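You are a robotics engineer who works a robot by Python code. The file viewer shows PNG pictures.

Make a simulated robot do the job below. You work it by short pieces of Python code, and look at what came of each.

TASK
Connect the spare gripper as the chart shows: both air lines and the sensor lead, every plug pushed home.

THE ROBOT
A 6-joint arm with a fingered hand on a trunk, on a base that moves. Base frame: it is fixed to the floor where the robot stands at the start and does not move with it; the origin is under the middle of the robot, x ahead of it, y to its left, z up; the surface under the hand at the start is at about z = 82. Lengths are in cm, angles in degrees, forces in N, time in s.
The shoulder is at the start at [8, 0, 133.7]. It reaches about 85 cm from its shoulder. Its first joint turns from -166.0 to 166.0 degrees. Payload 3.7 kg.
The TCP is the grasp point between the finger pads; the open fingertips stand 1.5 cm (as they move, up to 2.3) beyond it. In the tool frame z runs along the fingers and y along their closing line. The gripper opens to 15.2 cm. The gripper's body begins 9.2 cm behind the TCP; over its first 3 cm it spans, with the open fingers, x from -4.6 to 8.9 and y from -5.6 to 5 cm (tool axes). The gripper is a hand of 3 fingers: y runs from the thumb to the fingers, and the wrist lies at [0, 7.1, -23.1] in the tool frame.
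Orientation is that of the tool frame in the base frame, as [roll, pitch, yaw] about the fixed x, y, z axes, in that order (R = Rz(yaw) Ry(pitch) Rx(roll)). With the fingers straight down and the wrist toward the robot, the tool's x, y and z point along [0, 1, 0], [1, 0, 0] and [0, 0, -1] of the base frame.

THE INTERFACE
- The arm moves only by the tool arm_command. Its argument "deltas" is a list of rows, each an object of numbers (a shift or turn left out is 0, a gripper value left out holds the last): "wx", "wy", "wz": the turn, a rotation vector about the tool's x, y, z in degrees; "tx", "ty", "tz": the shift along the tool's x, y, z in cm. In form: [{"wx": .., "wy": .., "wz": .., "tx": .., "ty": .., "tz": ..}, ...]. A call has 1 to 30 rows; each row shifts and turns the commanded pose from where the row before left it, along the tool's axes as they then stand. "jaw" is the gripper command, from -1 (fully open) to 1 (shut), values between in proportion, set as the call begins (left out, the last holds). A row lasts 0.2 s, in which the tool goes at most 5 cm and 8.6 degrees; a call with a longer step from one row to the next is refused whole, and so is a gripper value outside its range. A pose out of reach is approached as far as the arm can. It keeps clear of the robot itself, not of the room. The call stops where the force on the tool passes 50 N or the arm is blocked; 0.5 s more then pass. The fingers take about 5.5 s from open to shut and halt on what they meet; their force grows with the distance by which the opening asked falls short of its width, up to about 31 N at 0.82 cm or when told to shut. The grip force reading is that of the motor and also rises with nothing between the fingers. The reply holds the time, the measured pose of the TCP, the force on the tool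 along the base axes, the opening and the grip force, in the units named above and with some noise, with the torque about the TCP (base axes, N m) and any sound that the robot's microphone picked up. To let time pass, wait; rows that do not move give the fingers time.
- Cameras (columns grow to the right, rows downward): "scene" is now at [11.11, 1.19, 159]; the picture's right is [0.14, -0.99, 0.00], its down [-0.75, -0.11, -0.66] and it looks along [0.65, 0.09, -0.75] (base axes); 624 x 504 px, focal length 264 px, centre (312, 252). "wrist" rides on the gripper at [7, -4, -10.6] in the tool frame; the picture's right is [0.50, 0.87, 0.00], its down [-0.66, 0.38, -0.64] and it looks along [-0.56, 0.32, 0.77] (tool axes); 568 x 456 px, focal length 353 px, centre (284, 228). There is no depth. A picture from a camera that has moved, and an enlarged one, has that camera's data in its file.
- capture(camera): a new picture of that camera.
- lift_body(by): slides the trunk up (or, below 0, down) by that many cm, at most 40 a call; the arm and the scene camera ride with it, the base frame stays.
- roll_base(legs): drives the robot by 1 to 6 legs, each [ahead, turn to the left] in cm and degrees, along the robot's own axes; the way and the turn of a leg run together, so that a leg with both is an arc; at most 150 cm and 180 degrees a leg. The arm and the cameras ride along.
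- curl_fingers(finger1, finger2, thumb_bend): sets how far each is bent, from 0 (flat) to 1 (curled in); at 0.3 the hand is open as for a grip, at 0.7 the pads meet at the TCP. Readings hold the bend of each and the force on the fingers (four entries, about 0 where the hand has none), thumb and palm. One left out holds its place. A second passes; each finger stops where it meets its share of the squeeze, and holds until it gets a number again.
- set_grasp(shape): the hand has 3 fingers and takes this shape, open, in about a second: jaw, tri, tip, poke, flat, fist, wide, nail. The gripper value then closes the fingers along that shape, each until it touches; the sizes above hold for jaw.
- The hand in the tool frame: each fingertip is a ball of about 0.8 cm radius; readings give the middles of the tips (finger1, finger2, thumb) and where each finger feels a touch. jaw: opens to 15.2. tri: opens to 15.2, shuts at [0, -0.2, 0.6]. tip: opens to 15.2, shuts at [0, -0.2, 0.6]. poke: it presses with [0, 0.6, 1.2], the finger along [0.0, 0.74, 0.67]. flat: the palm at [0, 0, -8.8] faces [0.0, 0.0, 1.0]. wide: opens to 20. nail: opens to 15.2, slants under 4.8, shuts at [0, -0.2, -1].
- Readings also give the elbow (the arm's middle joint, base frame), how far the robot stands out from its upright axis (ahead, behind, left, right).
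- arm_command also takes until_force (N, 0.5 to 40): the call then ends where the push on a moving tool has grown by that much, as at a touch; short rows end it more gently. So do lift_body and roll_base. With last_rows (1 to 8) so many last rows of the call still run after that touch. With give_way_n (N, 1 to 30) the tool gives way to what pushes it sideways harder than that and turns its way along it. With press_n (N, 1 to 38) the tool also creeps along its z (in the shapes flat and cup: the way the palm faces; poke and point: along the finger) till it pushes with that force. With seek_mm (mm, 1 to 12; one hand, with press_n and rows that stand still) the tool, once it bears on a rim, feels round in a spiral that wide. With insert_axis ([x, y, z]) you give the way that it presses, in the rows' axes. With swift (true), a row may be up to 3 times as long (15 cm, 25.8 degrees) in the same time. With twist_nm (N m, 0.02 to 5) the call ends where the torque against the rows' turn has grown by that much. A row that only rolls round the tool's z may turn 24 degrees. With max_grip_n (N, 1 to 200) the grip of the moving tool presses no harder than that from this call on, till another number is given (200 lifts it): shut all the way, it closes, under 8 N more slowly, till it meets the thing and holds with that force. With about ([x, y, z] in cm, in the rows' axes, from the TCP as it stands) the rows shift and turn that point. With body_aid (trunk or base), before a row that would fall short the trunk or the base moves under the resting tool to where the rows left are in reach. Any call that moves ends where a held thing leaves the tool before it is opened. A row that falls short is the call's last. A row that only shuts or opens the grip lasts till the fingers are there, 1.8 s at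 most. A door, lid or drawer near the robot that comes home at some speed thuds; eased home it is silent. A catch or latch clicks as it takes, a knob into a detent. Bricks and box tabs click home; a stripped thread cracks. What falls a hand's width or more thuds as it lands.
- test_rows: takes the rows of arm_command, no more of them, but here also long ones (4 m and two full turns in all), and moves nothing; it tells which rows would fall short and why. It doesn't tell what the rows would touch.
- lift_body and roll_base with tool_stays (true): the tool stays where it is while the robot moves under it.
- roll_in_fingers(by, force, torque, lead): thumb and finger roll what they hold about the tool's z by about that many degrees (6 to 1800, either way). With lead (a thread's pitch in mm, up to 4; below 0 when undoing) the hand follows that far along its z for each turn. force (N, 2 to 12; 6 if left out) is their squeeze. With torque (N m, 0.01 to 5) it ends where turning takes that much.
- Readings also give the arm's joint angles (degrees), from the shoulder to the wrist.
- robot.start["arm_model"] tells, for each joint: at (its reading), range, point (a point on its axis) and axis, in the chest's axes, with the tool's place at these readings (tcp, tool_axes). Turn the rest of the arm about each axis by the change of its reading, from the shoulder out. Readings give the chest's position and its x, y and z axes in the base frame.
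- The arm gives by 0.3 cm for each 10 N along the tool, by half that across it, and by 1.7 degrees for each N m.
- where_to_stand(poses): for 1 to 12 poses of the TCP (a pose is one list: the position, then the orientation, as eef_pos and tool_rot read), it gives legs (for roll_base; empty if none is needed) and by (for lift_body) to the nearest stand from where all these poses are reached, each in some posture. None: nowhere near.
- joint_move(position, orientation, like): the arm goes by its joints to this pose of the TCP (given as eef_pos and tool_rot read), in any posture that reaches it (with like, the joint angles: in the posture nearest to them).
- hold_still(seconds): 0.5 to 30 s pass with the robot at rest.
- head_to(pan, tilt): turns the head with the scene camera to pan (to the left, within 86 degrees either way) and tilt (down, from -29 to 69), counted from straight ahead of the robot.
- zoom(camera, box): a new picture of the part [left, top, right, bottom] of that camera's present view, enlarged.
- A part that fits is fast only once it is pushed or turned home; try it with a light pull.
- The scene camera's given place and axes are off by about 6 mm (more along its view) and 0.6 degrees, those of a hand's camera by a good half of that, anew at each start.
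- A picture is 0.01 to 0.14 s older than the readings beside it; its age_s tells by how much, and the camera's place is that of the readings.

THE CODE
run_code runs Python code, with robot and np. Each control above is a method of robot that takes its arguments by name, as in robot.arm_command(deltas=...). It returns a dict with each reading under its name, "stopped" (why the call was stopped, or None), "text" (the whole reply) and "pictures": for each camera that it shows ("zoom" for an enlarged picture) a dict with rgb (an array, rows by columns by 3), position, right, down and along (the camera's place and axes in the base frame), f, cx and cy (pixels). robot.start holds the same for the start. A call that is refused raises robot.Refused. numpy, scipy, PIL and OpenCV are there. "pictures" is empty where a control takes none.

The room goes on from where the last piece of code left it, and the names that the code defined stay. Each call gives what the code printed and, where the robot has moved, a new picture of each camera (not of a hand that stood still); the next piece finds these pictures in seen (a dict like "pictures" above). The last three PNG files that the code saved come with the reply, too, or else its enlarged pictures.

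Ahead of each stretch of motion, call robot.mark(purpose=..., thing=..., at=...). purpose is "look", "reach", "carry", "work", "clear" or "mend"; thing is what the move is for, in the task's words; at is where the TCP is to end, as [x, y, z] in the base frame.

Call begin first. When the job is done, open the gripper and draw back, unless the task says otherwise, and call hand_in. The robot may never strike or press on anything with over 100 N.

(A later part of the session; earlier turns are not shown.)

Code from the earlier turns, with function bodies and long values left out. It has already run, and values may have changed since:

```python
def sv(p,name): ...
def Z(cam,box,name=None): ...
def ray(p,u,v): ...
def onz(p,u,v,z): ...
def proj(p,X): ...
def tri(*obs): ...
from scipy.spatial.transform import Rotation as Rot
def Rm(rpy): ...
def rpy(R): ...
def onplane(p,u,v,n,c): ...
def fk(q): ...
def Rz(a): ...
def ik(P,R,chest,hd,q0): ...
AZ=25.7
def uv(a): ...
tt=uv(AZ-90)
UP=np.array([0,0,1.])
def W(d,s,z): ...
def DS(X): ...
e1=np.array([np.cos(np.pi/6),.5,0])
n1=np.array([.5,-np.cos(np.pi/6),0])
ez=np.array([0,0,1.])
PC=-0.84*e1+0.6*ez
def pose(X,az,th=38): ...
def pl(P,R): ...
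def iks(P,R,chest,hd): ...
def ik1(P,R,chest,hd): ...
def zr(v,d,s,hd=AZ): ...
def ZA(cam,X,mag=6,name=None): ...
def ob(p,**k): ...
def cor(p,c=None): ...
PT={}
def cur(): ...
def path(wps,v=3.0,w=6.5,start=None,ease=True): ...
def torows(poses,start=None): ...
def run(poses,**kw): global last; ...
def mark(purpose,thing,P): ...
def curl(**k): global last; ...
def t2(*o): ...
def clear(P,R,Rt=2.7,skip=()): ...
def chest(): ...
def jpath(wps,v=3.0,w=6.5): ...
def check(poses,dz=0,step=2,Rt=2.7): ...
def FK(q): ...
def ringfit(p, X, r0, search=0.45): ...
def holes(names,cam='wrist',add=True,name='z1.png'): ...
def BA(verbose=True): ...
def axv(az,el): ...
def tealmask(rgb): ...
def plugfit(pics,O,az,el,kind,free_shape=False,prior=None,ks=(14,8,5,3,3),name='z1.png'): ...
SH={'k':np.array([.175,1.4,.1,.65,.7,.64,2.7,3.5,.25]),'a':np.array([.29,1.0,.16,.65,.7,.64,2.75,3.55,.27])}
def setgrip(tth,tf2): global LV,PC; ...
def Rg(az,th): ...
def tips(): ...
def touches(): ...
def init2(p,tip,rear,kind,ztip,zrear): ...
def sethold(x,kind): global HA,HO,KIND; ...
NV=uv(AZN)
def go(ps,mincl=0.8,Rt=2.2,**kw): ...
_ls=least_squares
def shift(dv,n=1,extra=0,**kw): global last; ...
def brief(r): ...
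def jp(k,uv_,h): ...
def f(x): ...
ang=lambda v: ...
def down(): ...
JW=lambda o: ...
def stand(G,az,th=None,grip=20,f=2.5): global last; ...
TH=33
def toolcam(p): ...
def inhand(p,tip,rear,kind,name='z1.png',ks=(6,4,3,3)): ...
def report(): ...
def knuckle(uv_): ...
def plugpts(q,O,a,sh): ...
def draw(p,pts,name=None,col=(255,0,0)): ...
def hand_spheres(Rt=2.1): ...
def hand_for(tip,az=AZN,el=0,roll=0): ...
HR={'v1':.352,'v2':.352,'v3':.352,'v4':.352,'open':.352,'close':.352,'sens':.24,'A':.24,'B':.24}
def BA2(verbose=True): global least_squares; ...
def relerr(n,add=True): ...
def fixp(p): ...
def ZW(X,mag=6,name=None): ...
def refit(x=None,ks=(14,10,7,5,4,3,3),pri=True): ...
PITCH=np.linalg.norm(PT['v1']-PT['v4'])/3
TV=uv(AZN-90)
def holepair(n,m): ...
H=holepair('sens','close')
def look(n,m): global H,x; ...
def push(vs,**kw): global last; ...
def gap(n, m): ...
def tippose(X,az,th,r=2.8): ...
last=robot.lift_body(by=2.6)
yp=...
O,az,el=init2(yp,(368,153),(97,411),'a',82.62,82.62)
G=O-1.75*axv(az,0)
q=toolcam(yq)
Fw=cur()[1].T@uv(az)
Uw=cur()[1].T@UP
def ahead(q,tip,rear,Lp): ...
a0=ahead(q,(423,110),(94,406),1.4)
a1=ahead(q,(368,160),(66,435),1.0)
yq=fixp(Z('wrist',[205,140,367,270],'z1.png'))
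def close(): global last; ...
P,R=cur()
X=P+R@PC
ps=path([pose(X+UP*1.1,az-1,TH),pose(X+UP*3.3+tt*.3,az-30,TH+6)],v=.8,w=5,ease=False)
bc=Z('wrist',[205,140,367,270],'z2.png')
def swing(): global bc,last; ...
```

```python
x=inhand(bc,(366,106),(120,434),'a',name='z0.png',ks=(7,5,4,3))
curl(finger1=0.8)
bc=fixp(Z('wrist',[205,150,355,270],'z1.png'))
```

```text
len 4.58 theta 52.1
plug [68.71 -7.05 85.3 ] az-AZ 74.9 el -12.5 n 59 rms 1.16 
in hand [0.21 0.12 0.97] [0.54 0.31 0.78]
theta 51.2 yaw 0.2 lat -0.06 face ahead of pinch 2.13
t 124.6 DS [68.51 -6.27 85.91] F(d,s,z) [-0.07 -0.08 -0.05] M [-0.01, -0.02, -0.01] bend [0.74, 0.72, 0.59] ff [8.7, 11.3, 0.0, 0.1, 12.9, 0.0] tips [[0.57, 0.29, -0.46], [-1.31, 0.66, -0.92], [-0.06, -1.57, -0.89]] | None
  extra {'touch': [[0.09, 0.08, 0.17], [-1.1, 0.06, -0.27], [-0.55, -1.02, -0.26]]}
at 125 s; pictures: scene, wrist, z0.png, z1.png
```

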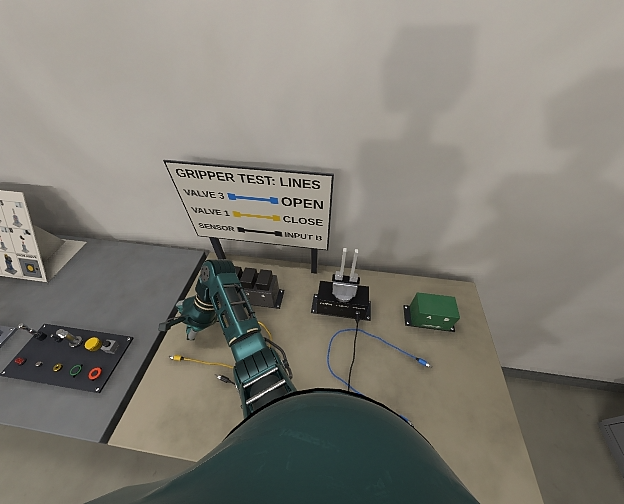

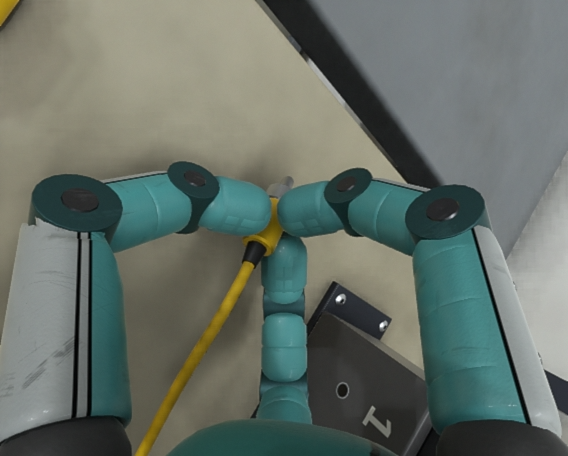

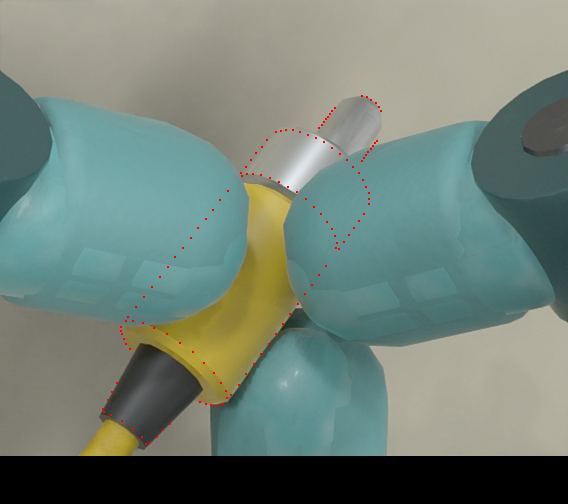

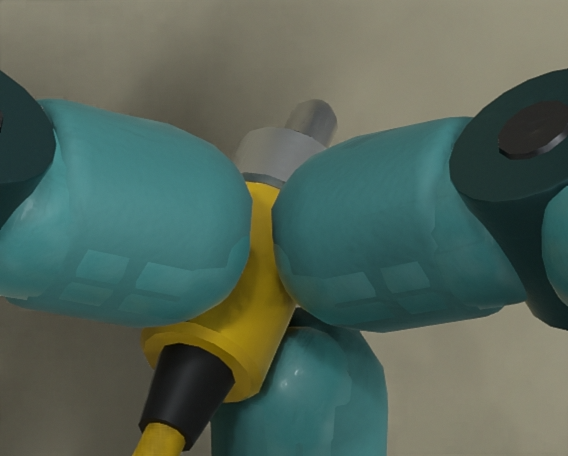

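```python
last=robot.arm_command(deltas=[{}]*3,jaw=1.0);brief(last)
bc=fixp(Z('wrist',[205,150,355,270],'z1.png'))
```

```text
t 125.7 DS [68.5  -6.28 85.91] F(d,s,z) [ 0.89  0.18 -0.34] M [-0.04, -0.02, 0.03] bend [0.75, 0.72, 0.59] ff [13.8, 13.4, 0.0, 0.0, 14.9, 0.0] tips [[0.57, 0.34, -0.61], [-1.32, 0.75, -0.81], [-0.06, -1.57, -0.89]] | None
  extra {'touch': [[0.0, 0.09, 0.11], [-1.05, 0.08, -0.18], [-0.54, -1.02, -0.11]]}
at 126 s; pictures: scene, wrist, z1.png
```

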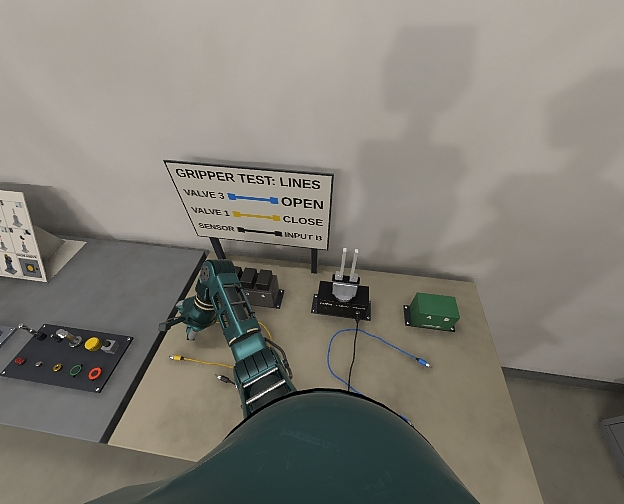

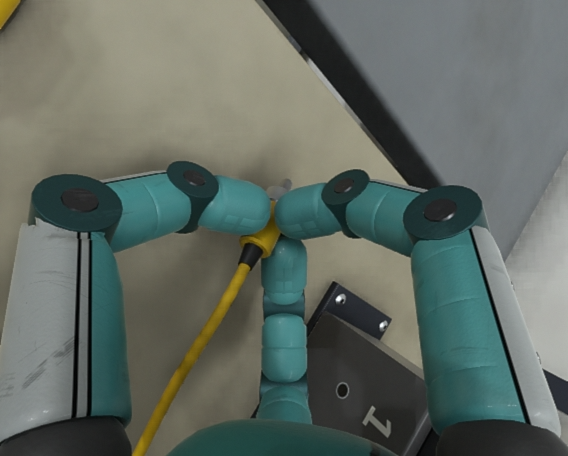

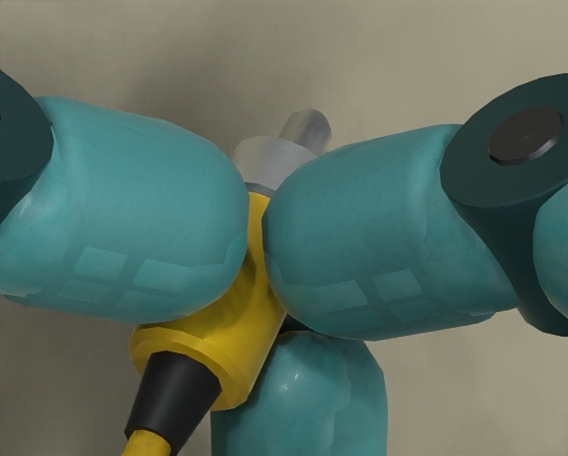

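```python
x=inhand(bc,(312,118),(148,442),'a',name='z0.png',ks=(7,5,4,3));knuckle((344,186))
g=hand_for(PT['v1']-1.8*NV,el=4)
ps=path([pose(W(68.6,-3.5,87.2),AZ+40,52),g],v=1.2,w=6);check(ps,Rt=1.6)
```

```text
len 4.56 theta 66.8
plug [68.67 -6.84 84.86] az-AZ 75.1 el -27.3 n 58 rms 1.51 
in hand [-0.18 -0.08  1.19] [0.35 0.2  0.91]
theta 66.0 yaw 0.2 lat -0.04 face ahead of pinch 2.11
J3 [ 2.66 -1.32] face ahead of J3 centre 1.13 of tip centre 1.3
0 [68.2 -5.  86.3] [ -37.   29.   74.   39. -107.   24.] 0.0 ((4.0, 'f2J2', 'valve'), (3.1, 'f2J3'))
2 [68.2 -4.6 86.8] [ -38.   23.   85.   39. -100.   33.] 0.0 ((5.0, 'f2J2', 'valve'), (3.5, 'thJ3'))
4 [68.4 -4.1 87.1] [-40.  17.  92.  37. -91.  41.] 0.0 ((5.7, 'f2J3', 'valve'), (3.7, 'thJ3'))
6 [68.6 -3.5 87.2] [-42.  12.  97.  33. -80.  49.] 0.0 ((6.1, 'f1J3', 'valve'), (3.7, 'f2J3'))
8 [69.1 -2.8 87.2] [-46.   8. 100.  25. -68.  59.] 0.0 ((5.5, 'f1J3', 'valve'), (3.6, 'f2J3'))
10 [70. -2. 87.] [-51.   6.  99.  13. -57.  71.] 0.0 ((4.8, 'f1J3', 'valve'), (3.4, 'thJ3'))
12 [71.1 -1.1 86.8] [-55.   6.  95.  -3. -48.  87.] 0.0 ((4.0, 'f1J3', 'valve'), (3.0, 'thJ3'))
14 [71.8 -0.5 86.6] [-57.   7.  90. -16. -44.  99.] 0.0 ((3.4, 'f1J3', 'valve'), (2.7, 'thJ2'))
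15 [71.9 -0.4 86.5] [-58.   8.  90. -18. -44. 102.] 0.0 ((3.3, 'f1J3', 'valve'), (2.6, 'f2J2'))
every row is in reach
at 126 s; pictures: scene, wrist, z0.png
```

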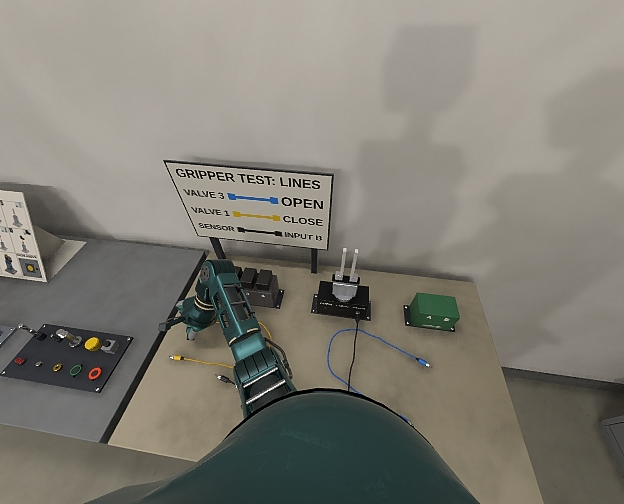

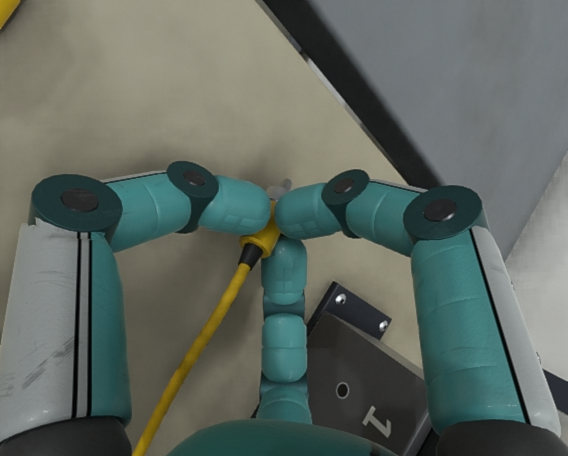

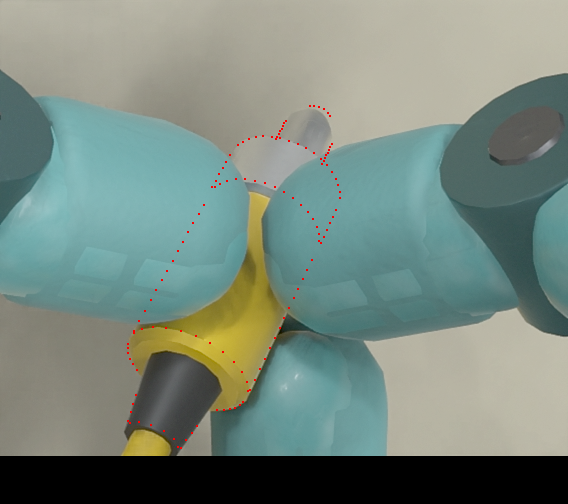

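```python
mark('carry','yellow air line plug to valve 1',g[0])
go(ps,Rt=1.6)
bc=fixp(Z('wrist',[205,150,355,270],'z1.png'))
```

```text
t 129.4 DS [73.12 -0.32 86.89] F(d,s,z) [ 0.49 -0.32 -0.8 ] M [-0.05, 0.03, 0.0] bend [0.75, 0.72, 0.59] ff [13.9, 14.4, 0.1, 0.1, 16.4, 0.0] tips [[0.57, 0.34, -0.61], [-1.32, 0.75, -0.81], [-0.06, -1.57, -0.89]] | None
  extra {'touch': [[0.03, 0.11, 0.11], [-1.11, 0.05, -0.19], [-0.53, -1.05, -0.16]]}
  err [-0.03  0.07 -0.05] [ 0.27 -0.38 -0.05]
at 129 s; pictures: scene, wrist, z1.png
```

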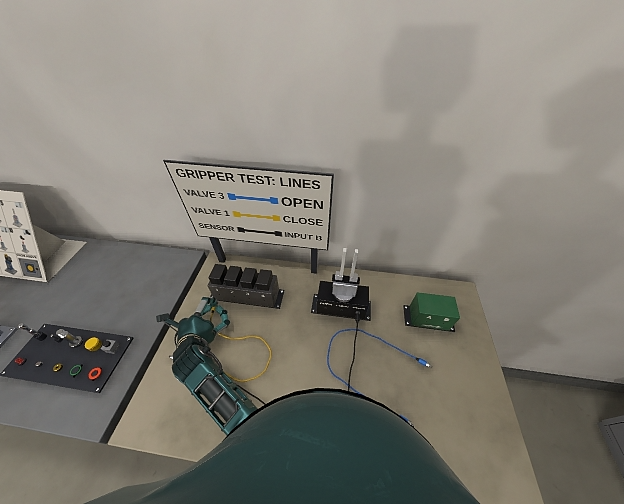

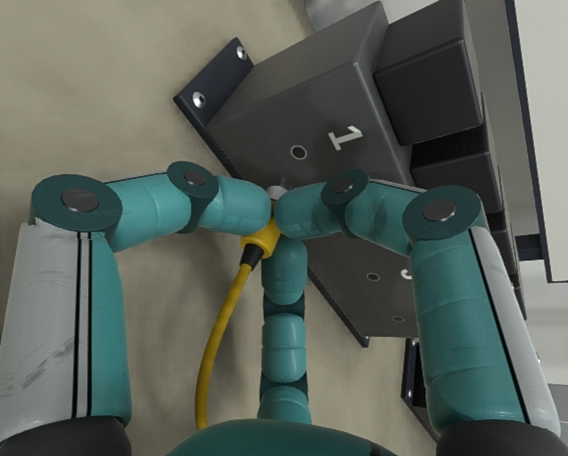

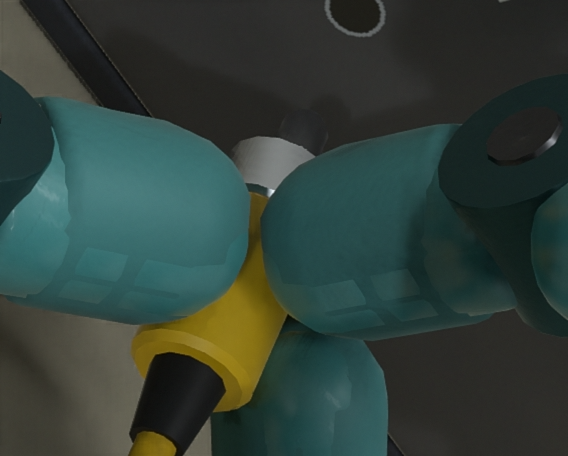

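```python
SH['a']=np.array([.28,.97,.14,.65,.7,.64,2.75,3.55,.28])
HR.update(v1=.355,v2=.355,v3=.355,v4=.355,open=.355,close=.355)
def locate(n,others):
    out=[]
    for k in [n]+list(others):
        p=ZW(PT[k],6);c,dx,s,ring=ringfit(p,PT[k],HR[k],search=.4);print(' ',k,np.round(dx,3),round(s))
        if s>15: out.append((cor(p),c,np.round((PT[k]-PT[n])@TV/PITCH)*PITCH*TV,dx,k,s))
    C=out[0][0]['position']
    def f(y):
        Rr=Rot.from_rotvec(np.radians(y[3:])).as_matrix();r=[(y[:3]-PT[n])/.17,y[3:]/.25]
        for q,c,off,dx,k,s in out:
            r.append((proj(q,y[:3]+Rr@off)-c)/.8)
            if s>45: r.append([(dx[2]*np.linalg.norm(y[:3]+off-C)/np.linalg.norm(PT[k]+dx[0]*tt+dx[1]*UP-C)-HR[k])/.005])
        return np.concatenate(r)
    s=_ls(f,np.r_[PT[n],0,0,0]);print('hole',DS(s.x[:3]),'res',np.round(s.fun,1),'sd',np.sqrt(np.diag(np.linalg.inv(s.jac.T@s.jac)))[:3]);return s.x[:3]
def look(n,others):
    global H,x
    H=locate(n,others);x,pf,pr=refit(ks=(10,7,5,4,3,3));tip=x[:3]+SH[KIND][1]*axv(x[3],x[4]);e=H-tip
    e=np.array([e@NV,e@TV,e[2]]);print('hole - tip (fwd,right,up)',e);return e
x=inhand(bc,(310,118),(153,444),'a',name='z0.png',ks=(7,5,4,3))
e=look('v1',['v3','v4']);knuckle((343,186))
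```

```text
len 4.6 theta 68.2
plug [74.19 -0.31 86.27] az-AZ 1.3 el 3.3 n 64 rms 0.97 
in hand [-0.2  -0.1   1.21] [0.34 0.18 0.92]
theta 67.2 yaw 1.1 lat -0.05 face ahead of pinch 2.13
  v1 [-0.06 -0.03  0.36] 65
  v3 [-0.08  0.01  0.36] 41
  v4 [-0.09  0.03  0.36] 34
hole [76.89 -0.52 86.47] res [-0.9  0.4  0.2 -0.  -0.  -2.8 -0.3 -0.1 -0.4  0.9  1.2 -0.6 -1.2] sd [0.06 0.01 0.03]
plug [74.19 -0.32 86.27] az-AZ 1.2 el 3.1 n 65 rms 1.09 
in hand [-0.2  -0.1   1.21] [0.34 0.18 0.92]
theta 67.4 yaw 1.0 lat -0.05 face ahead of pinch 2.12
hole - tip (fwd,right,up) [ 1.74 -0.17  0.14]
J3 [ 2.63 -1.29] face ahead of J3 centre 1.21 of tip centre 1.33
at 129 s; pictures: z0.png, z1.png
```

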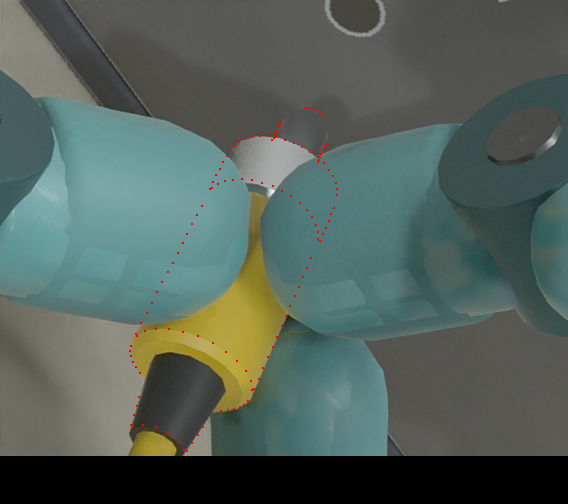

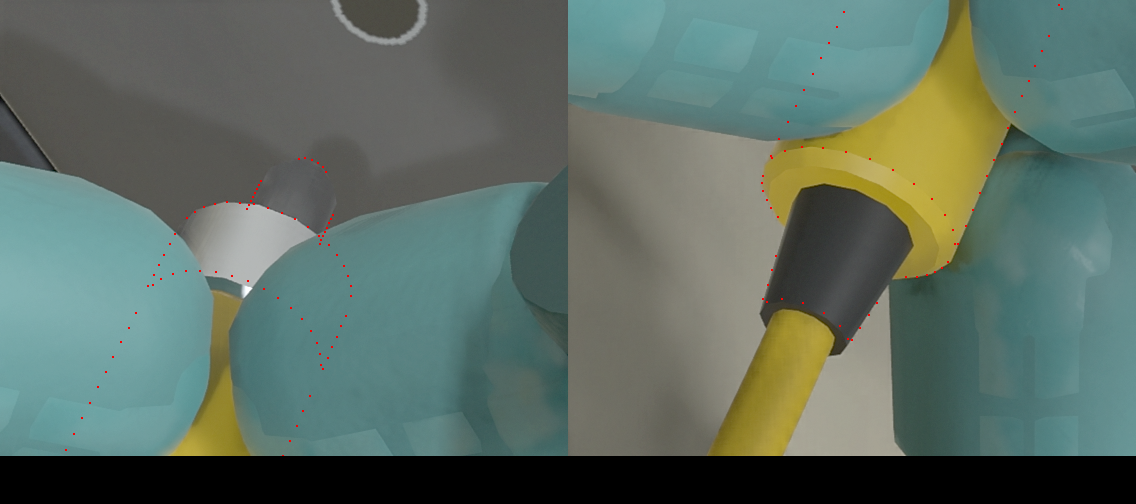

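```python
g=hand_for(H-0.4*NV,el=1.5)
mark('work','yellow air line plug into valve 1',g[0]+1.4*NV)
run(path([g],v=.5,w=2,ease=False))
e=look('v1',['v3','v4'])
```

```text
t 130.5 DS [74.7  -0.43 87.19] F(d,s,z) [0.05 0.36 0.4 ] M [0.03, -0.02, -0.02] bend [0.75, 0.72, 0.59] ff [13.8, 14.5, 0.0, 0.0, 16.3, 0.0] tips [[0.57, 0.34, -0.61], [-1.32, 0.75, -0.81], [-0.06, -1.57, -0.89]] | None
  extra {'touch': [[-0.02, 0.09, 0.25], [-1.16, 0.11, -0.19], [-0.47, -1.02, -0.19]]}
  err [0.23 0.1  0.1 ] [-0.2   0.08 -0.27]
  v1 [-0.05  0.25  0.35] 51
  v3 [-0.2   0.27  0.36] 38
  v4 [-0.28  0.27  0.36] 32
hole [77.06 -0.4  86.63] res [ 0.3  0.2  1.2  0.5  0.2 -3.2 -0.4 -0.  -0.5  0.9  1.1 -0.5 -1.2] sd [0.05 0.01 0.03]
plug [75.76 -0.4  86.51] az-AZ 0.3 el 0.7 n 71 rms 1.08 
in hand [-0.22 -0.11  1.23] [0.33 0.17 0.93]
theta 68.0 yaw 1.0 lat -0.06 face ahead of pinch 2.13
hole - tip (fwd,right,up) [0.34 0.   0.1 ]
at 130 s; pictures: scene, wrist, z1.png
```

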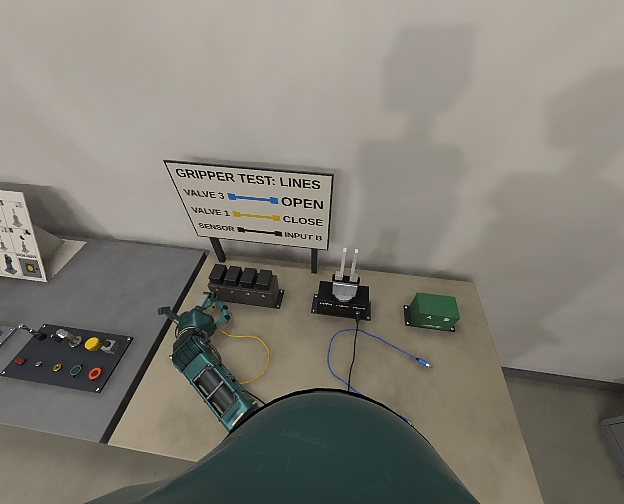

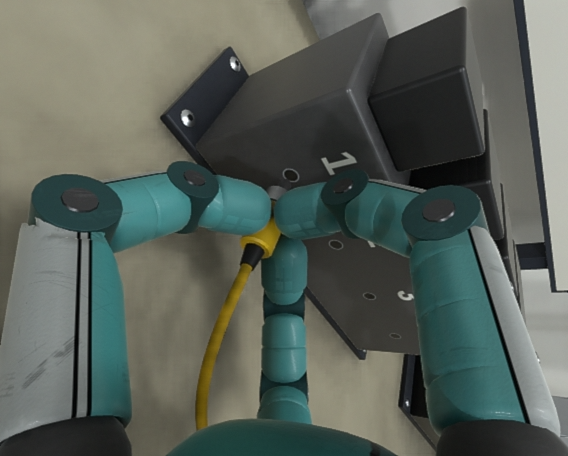

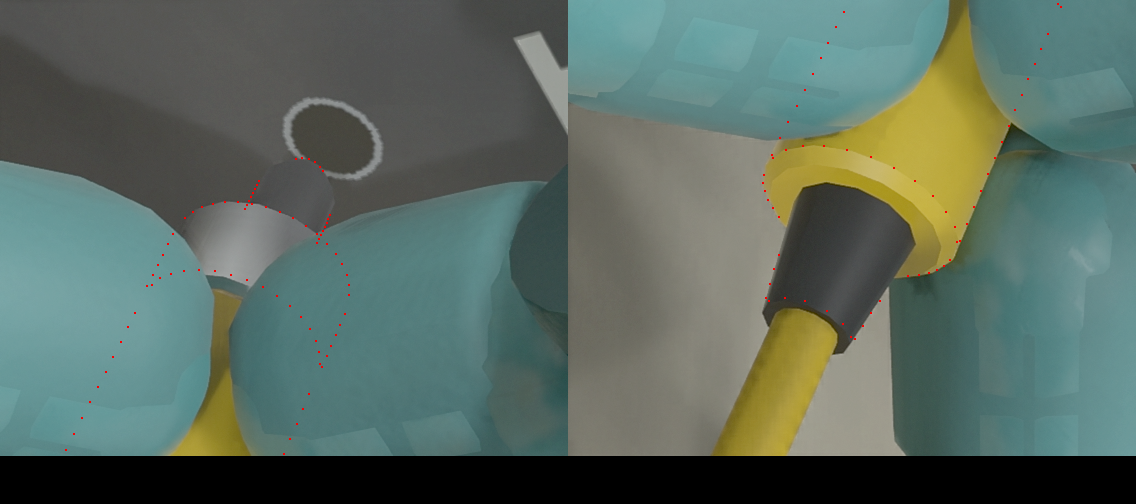

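```python
def enter(e,n=9):
    global P_in,gap0
    P_in=cur()[0];gap0=e[0]+SH[KIND][1]
    push([0.1*NV+e[1]*TV+e[2]*UP]+[0.13*NV]*n,until_force=5)
    print('gap now about',round(gap0-(cur()[0]-P_in)@NV,2))
    return fixp(Z('wrist',[235,140,330,216],'z1.png'))
bc=enter(e)
```

```text
t 133.3 DS [75.46 -0.63 87.25] F(d,s,z) [-1.76  1.82 -0.5 ] M [-0.01, -0.02, -0.04] bend [0.75, 0.72, 0.59] ff [72.8, 20.7, 0.0, 0.0, 22.7, 0.1] tips [[0.41, 0.18, -0.57], [-1.32, 0.75, -0.81], [-0.01, -1.57, -1.04]] | stopped in row 10: the force on the tool changed by as much as was asked; the commanded pose now lies on the row's line, as far along as the tool got
  extra {'touch': [[-0.14, 0.04, 0.15], [-1.16, 0.08, -0.19], [-0.55, -0.9, -0.29]]}
  moved [ 0.75 -0.2   0.06]
gap now about 0.55
at 133 s; pictures: scene, wrist, z1.png
```

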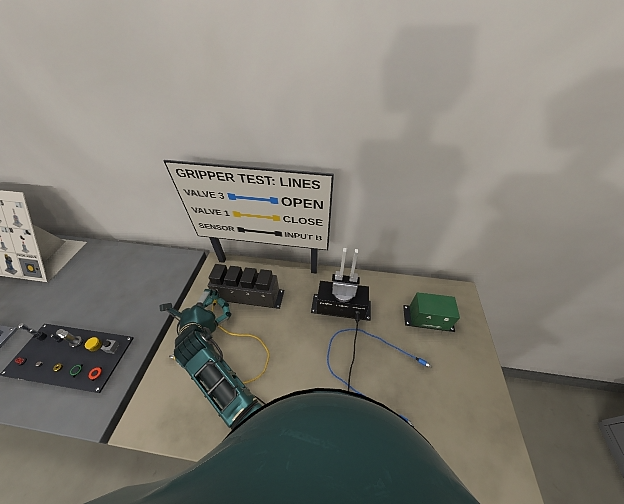

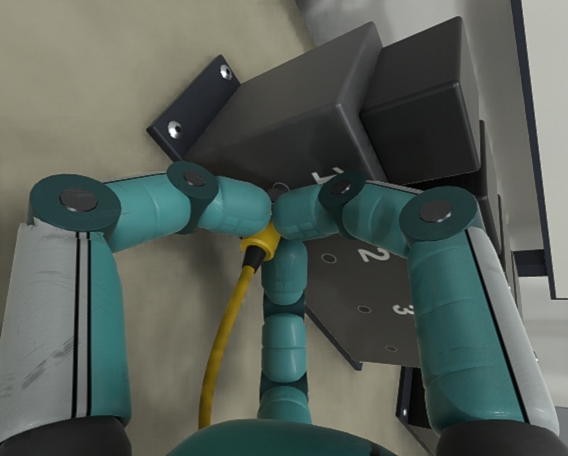

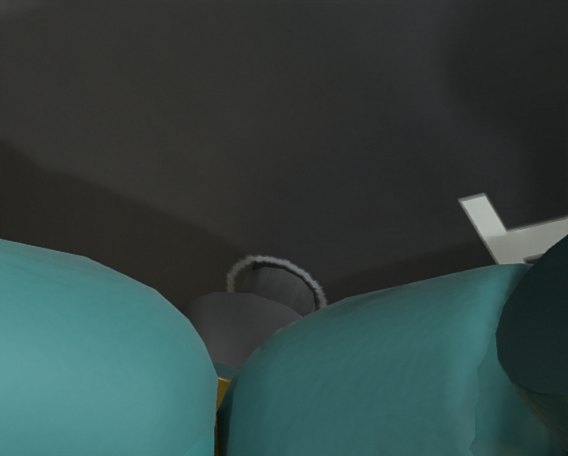

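```python
last=robot.arm_command(deltas=[{}],max_grip_n=9);brief(last);print(last['width'],last['gripper_force'])
bc=fixp(Z('wrist',[205,150,355,270],'z1.png'))
sc=ZA('scene',PT['v1'],6,'z2.png')
```

```text
t 134.0 DS [75.44 -0.62 87.24] F(d,s,z) [-2.73  1.1  -0.3 ] M [0.01, 0.01, 0.01] bend [0.75, 0.72, 0.59] ff [70.0, 14.8, 0.0, 0.1, 16.0, 0.0] tips [[0.41, 0.18, -0.57], [-1.32, 0.75, -0.81], [-0.01, -1.57, -1.04]] | None
  extra {'touch': [[-0.01, 0.01, 0.04], [-1.07, 0.1, -0.22], [-0.6, -0.95, -0.31]]}
0.45 10.1
at 134 s; pictures: scene, wrist, z1.png, z2.png
```

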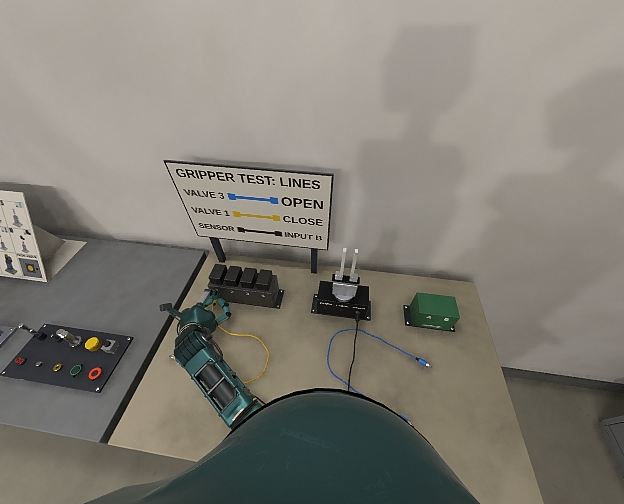

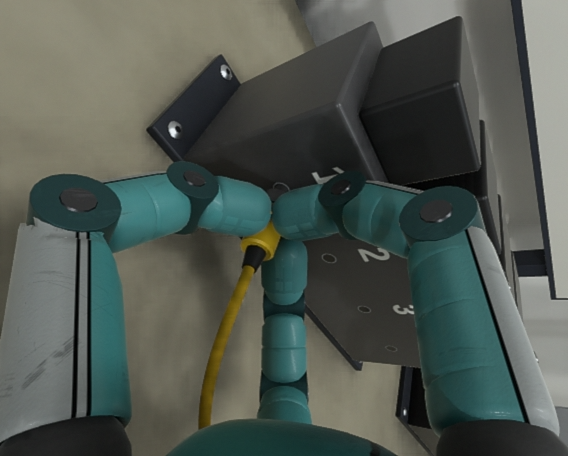

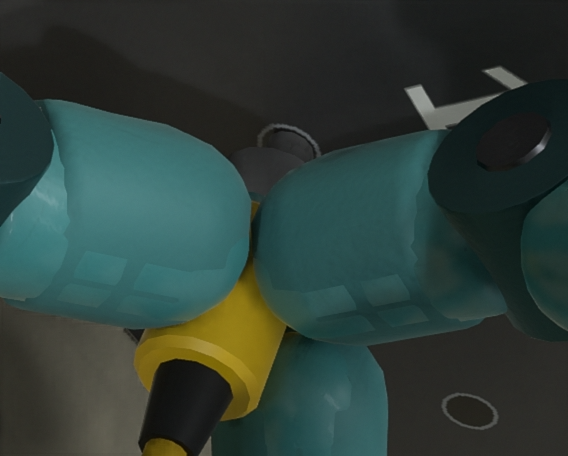

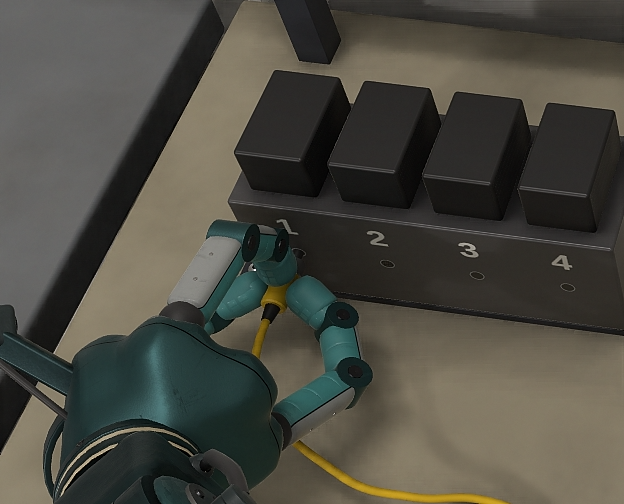

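```python
mark('mend','yellow air line plug in valve 1',cur()[0])
last=robot.arm_command(deltas=[{}]*2,jaw=JW(1.3));brief(last);print(last['width'],last['gripper_force'])
bc=fixp(Z('wrist',[205,150,355,270],'z1.png'))
sc=ZA('scene',PT['v1'],6,'z2.png')
```

```text
t 135.4 DS [75.54 -0.46 87.11] F(d,s,z) [-0.77  0.62 -1.58] M [0.02, -0.01, 0.01] bend [0.74, 0.71, 0.58] ff [44.2, 0.0, 0.0, 0.1, 0.3, 0.0] tips [[0.56, 0.4, -0.83], [-1.47, 0.81, -0.92], [0.03, -1.6, -1.03]] | None
  extra {'touch': [[0.18, 0.11, -0.16], None, [-0.31, -0.89, -1.09]]}
0.87 0.0
at 136 s; pictures: scene, wrist, z1.png, z2.png
```

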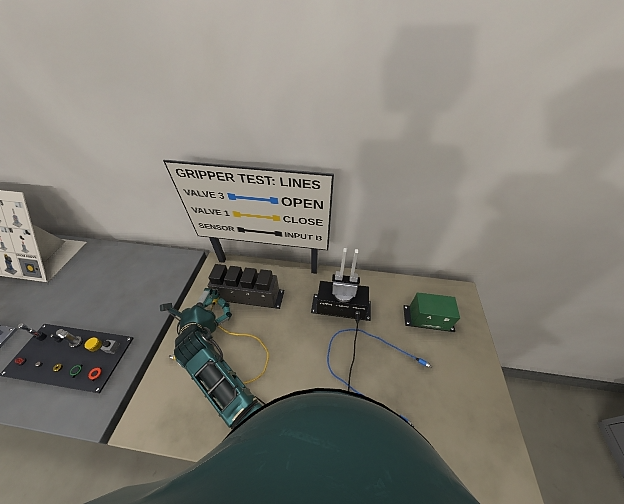

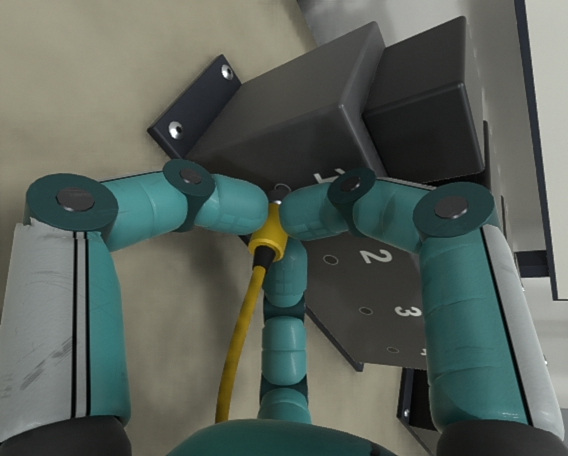

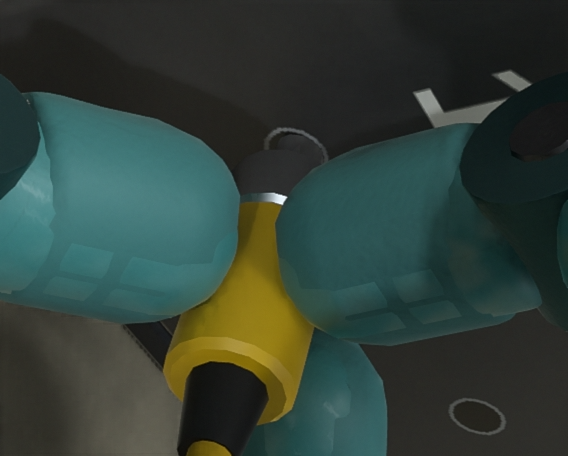

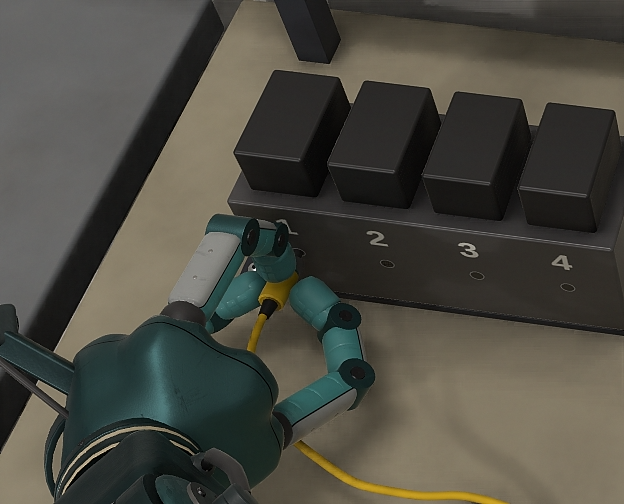

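```python
last=robot.hold_still(seconds=1.0);brief(last);print(last['width'],last['gripper_force'])
bc=fixp(Z('wrist',[205,150,355,270],'z1.png'))
```

```text
t 136.6 DS [75.55 -0.5  87.21] F(d,s,z) [-0.08  0.34 -0.05] M [0.03, -0.01, 0.02] bend [0.73, 0.71, 0.58] ff [0.0, 0.6, 0.0, 0.1, 0.4, 0.0] tips [[0.78, 0.39, -0.58], [-1.47, 0.81, -0.71], [-0.04, -1.61, -0.92]] | None
  extra {'touch': [None, [-1.13, 0.11, -0.81], [-0.39, -0.9, -1.02]]}
0.76 0.0
at 137 s; pictures: scene, wrist, z1.png
```

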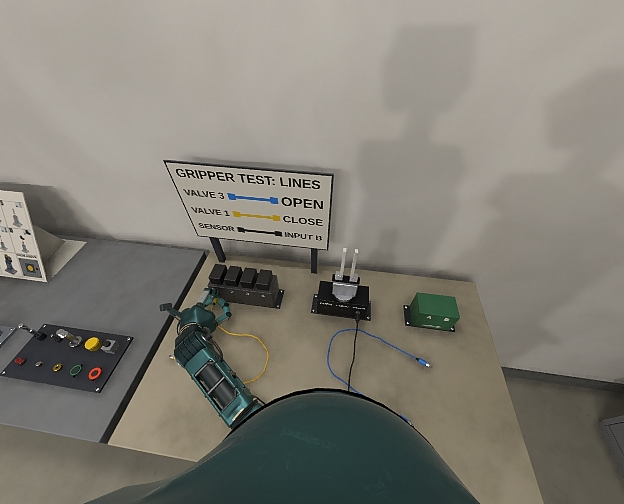

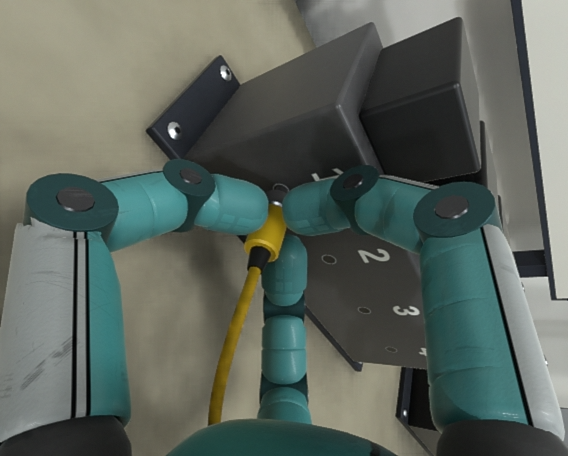

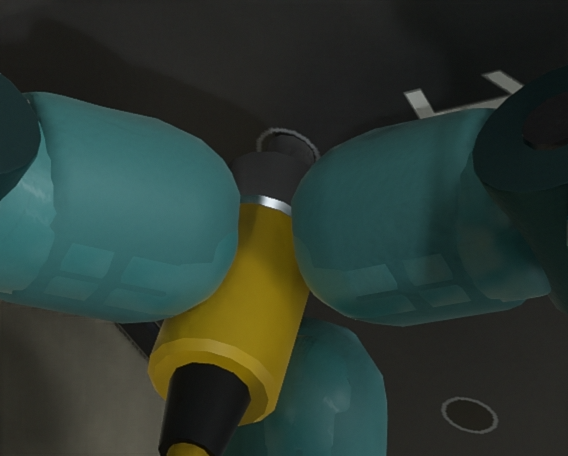

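```python
x=inhand(bc,(287,135),(190,457),'a',name='z0.png',ks=(7,5,4,3))
push([0.25*UP,0.25*UP,-0.15*NV,-0.15*NV,0*NV,0*NV])
bc=fixp(Z('wrist',[205,150,355,270],'z1.png'))
```

```text
len 4.64 theta 77.8
plug [76.33 -0.46 86.53] az-AZ -0.9 el -7.9 n 54 rms 1.07 
in hand [-0.32 -0.15  0.98] [0.2  0.12 0.97]
theta 76.6 yaw -0.1 lat 0.01 face ahead of pinch 1.86
t 138.0 DS [75.21 -0.55 87.75] F(d,s,z) [ 0.41  0.4  -0.32] M [-0.01, 0.0, 0.05] bend [0.73, 0.71, 0.58] ff [0.0, 0.8, 0.0, 0.1, 0.7, 0.0] tips [[0.78, 0.39, -0.58], [-1.4, 0.81, -0.99], [-0.04, -1.62, -0.99]] | None
  extra {'touch': [None, [-1.06, 0.07, -0.84], [-0.47, -0.97, -1.01]]}
  moved [-0.34 -0.05  0.54]
at 138 s; pictures: scene, wrist, z0.png, z1.png
```

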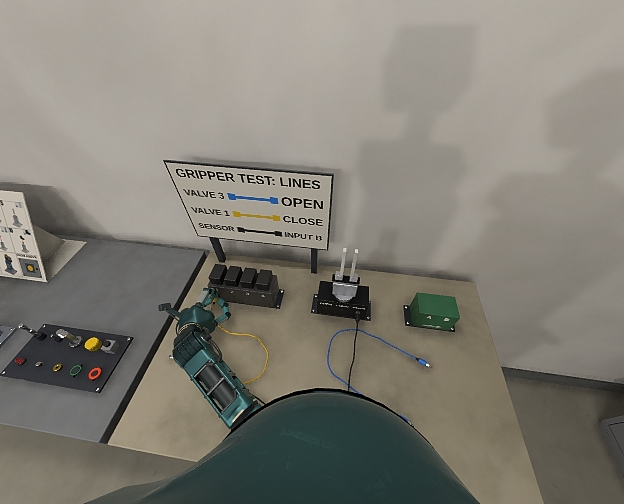

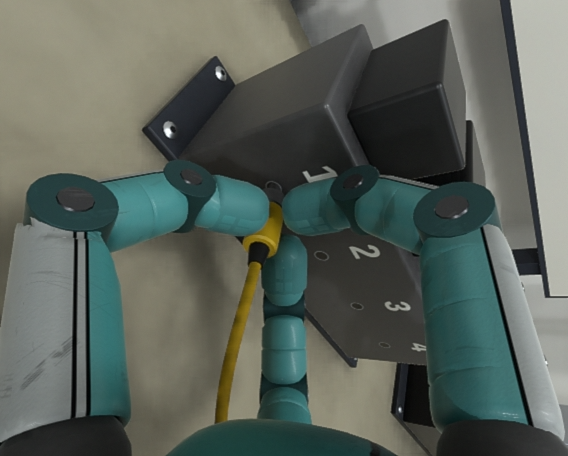

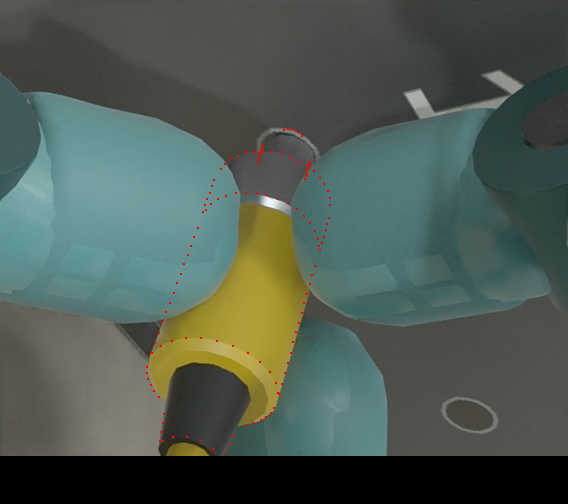

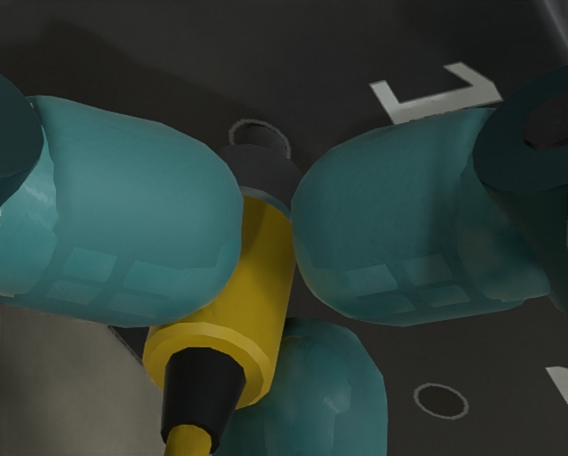

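```python
x=inhand(bc,(262,127),(189,441),'a',name='z0.png',ks=(7,5,4,3))
push([-0.13*NV+.04*UP,-0.13*NV+.04*UP,-0.13*NV+.03*UP,0*NV,0*NV])
bc=fixp(Z('wrist',[205,150,355,270],'z1.png'))
```

```text
len 4.79 theta 82.1
plug [76.13 -0.6  86.78] az-AZ -1.0 el -12.6 n 53 rms 1.26 
in hand [-0.46 -0.34  1.21] [0.13 0.08 0.99]
theta 81.4 yaw -0.3 lat 0.08 face ahead of pinch 2.21
t 139.3 DS [74.68 -0.33 87.95] F(d,s,z) [ 0.09  0.31 -0.01] M [-0.02, 0.0, 0.02] bend [0.72, 0.72, 0.59] ff [0.0, 0.1, 0.0, 0.0, 0.0, 0.0] tips [[1.28, 0.57, -0.89], [-1.45, 0.89, -1.06], [-0.02, -1.46, -1.0]] | None
  moved [-0.53  0.22  0.2 ]
at 139 s; pictures: scene, wrist, z0.png, z1.png
```

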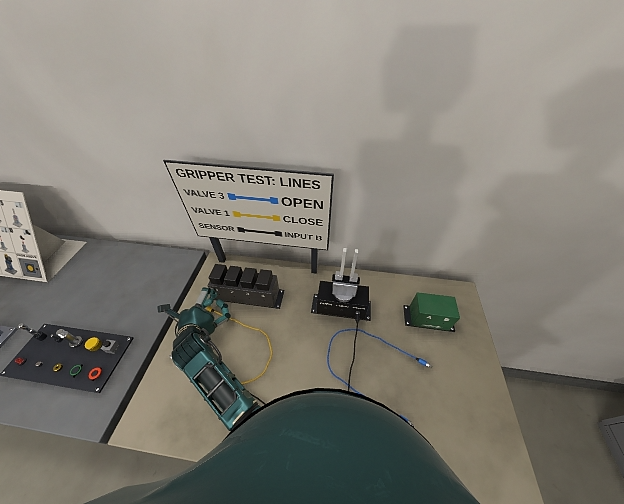

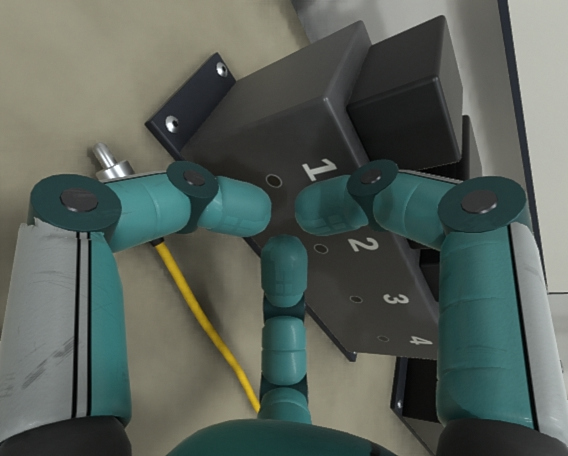

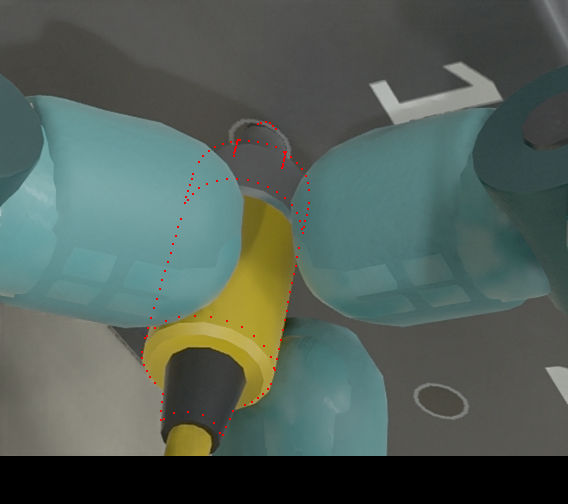

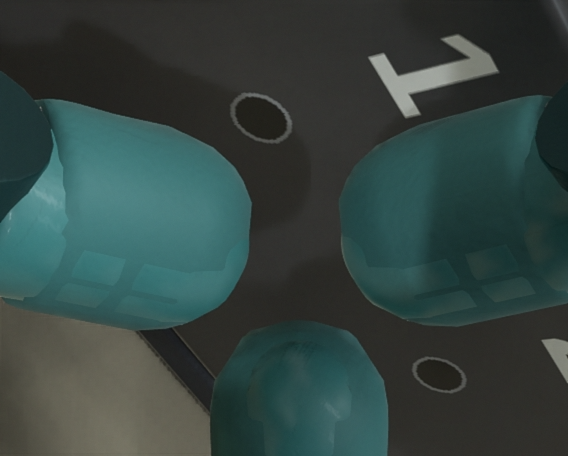

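```python
w=fixp(seen['wrist'])
O,az,el=init2(w,(99,146),(158,245),'a',82.62,82.62);print(DS(O),az-AZ)
print([DS(onz(cor(w),u,v,82.2)) for u,v in [(200,315),(232,362),(256,410)]])
G=O-2.4*axv(az,0)
print(clear(*pose(G+UP*.45,az,33),2.07),ik1(*pose(G+UP*.45,az,33),*chest()))
sc=ZA('scene',W(68,5,82),3.5,'z2.png')
```

```text
len 4.485974882306396
[73.98 -4.66 82.62] 71.59653886933216
[array([71.83,  2.69, 82.2 ]), array([70.97,  5.91, 82.2 ]), array([69.68,  9.04, 82.2 ])]
((-1.1, 'f2J2', 'valve'), (-0.2, 'f2J3')) (array([ -32.97,   39.29,    0.  ,   50.61,   32.77, -103.42,   15.04]), np.float64(7.281750894011689e-13))
at 139 s; pictures: z2.png
```

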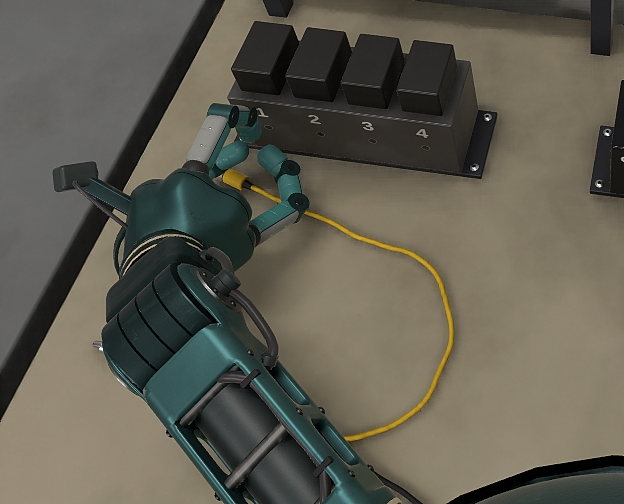

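```python
def tippose2(X,az,th,r=5.8):
    R=Rg(az,th);return X-R@(r*e1+.6*ez),R
P,R=cur()
Xr=O-3.1*axv(az,0)+1.6*uv(az-90);print(DS(Xr))
g=tippose2(np.r_[Xr[:2],84.6],AZ+5,-3)
ps=path([(P-3*NV+1.2*UP,R),pose(W(68.5,-0.8,89),AZ+2,40),g],v=1.5,w=5);check(ps,Rt=2.8)
mark('mend','yellow air line plug',g[0]-1.6*UP)
if go(ps[:3],Rt=1.6,mincl=0.3) and go(ps[3:]+[ps[-1]]*2,Rt=2.8,jaw=JW(10),until_force=6): print(tips())
```

```text
[74.52 -1.21 82.62]
0 [72.7 -0.3 87.9] [-56.   9.  91. -15. -48. 100.] 0.0 ((2.1, 'f1tip', 'valve'), (3.4, 'thJ2'))
2 [70.  -0.3 88.8] [-60.   7.  97. -17. -53. 103.] 0.0 ((4.9, 'f1tip', 'valve'), (4.5, 'thJ2'))
4 [69.1 -0.6 88.9] [-57.   9. 101.  -6. -64.  99.] 0.0 ((4.9, 'f1J3', 'sol'), (4.8, 'thJ3'))
6 [68.7 -0.7 89. ] [-54.  13. 102.   3. -74.  98.] 0.0 ((4.5, 'f1J3', 'sol'), (5.1, 'f2J3'))
8 [68.5 -0.8 89. ] [-50.  17. 101.  12. -83.  98.] 0.0 ((4.0, 'f1J3', 'sol'), (5.4, 'f2J3'))
10 [68.3 -0.8 88.8] [-46.  21.  97.  20. -90. 100.] 0.0 ((3.1, 'f1J3', 'valve'), (5.5, 'thJ3'))
12 [68.2 -0.8 88.3] [-43.  26.  90.  28. -95. 101.] 0.0 ((2.1, 'f1J2', 'sol'), (5.3, 'thtip'))
14 [68.1 -0.7 87.6] [-40.  31.  80.  35. -98. 102.] 0.0 ((1.2, 'f1J2', 'valve'), (4.7, 'thtip'))
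15 [68.  -0.7 87.2] [-39.  33.  74.  38. -99. 102.] 0.0 ((0.4, 'f1J2', 'valve'), (4.3, 'f2tip'))
16 [68.  -0.7 86.8] [-38.  36.  68.  41. -99. 101.] 0.0 ((0.0, 'f1J2', 'valve'), (4.0, 'f1tip'))
17 [68.  -0.7 86.7] [-37.  37.  65.  42. -99. 101.] 0.0 ((-0.1, 'f1J2', 'valve'), (3.7, 'f1tip'))
18 [68.  -0.6 86.6] [-37.  38.  63.  42. -99. 100.] 0.0 ((-0.1, 'f1J2', 'valve'), (3.5, 'f1tip'))
every row is in reach
t 140.4 DS [71.42 -0.47 89.1 ] F(d,s,z) [0.24 0.89 1.2 ] M [0.0, -0.03, -0.03] bend [0.72, 0.72, 0.59] ff [0.1, 0.0, 0.0, 0.1, 0.0, 0.1] tips [[1.32, 0.79, -0.97], [-1.28, 0.7, -1.0], [-0.02, -1.46, -1.0]] | None
  err [ 0.17 -0.14 -0.09] [ 0.03 -0.06  0.04]
NOT RUN every row is in reach (-0.1, 'f1J2', 'valve')
at 140 s; pictures: scene, wrist
```

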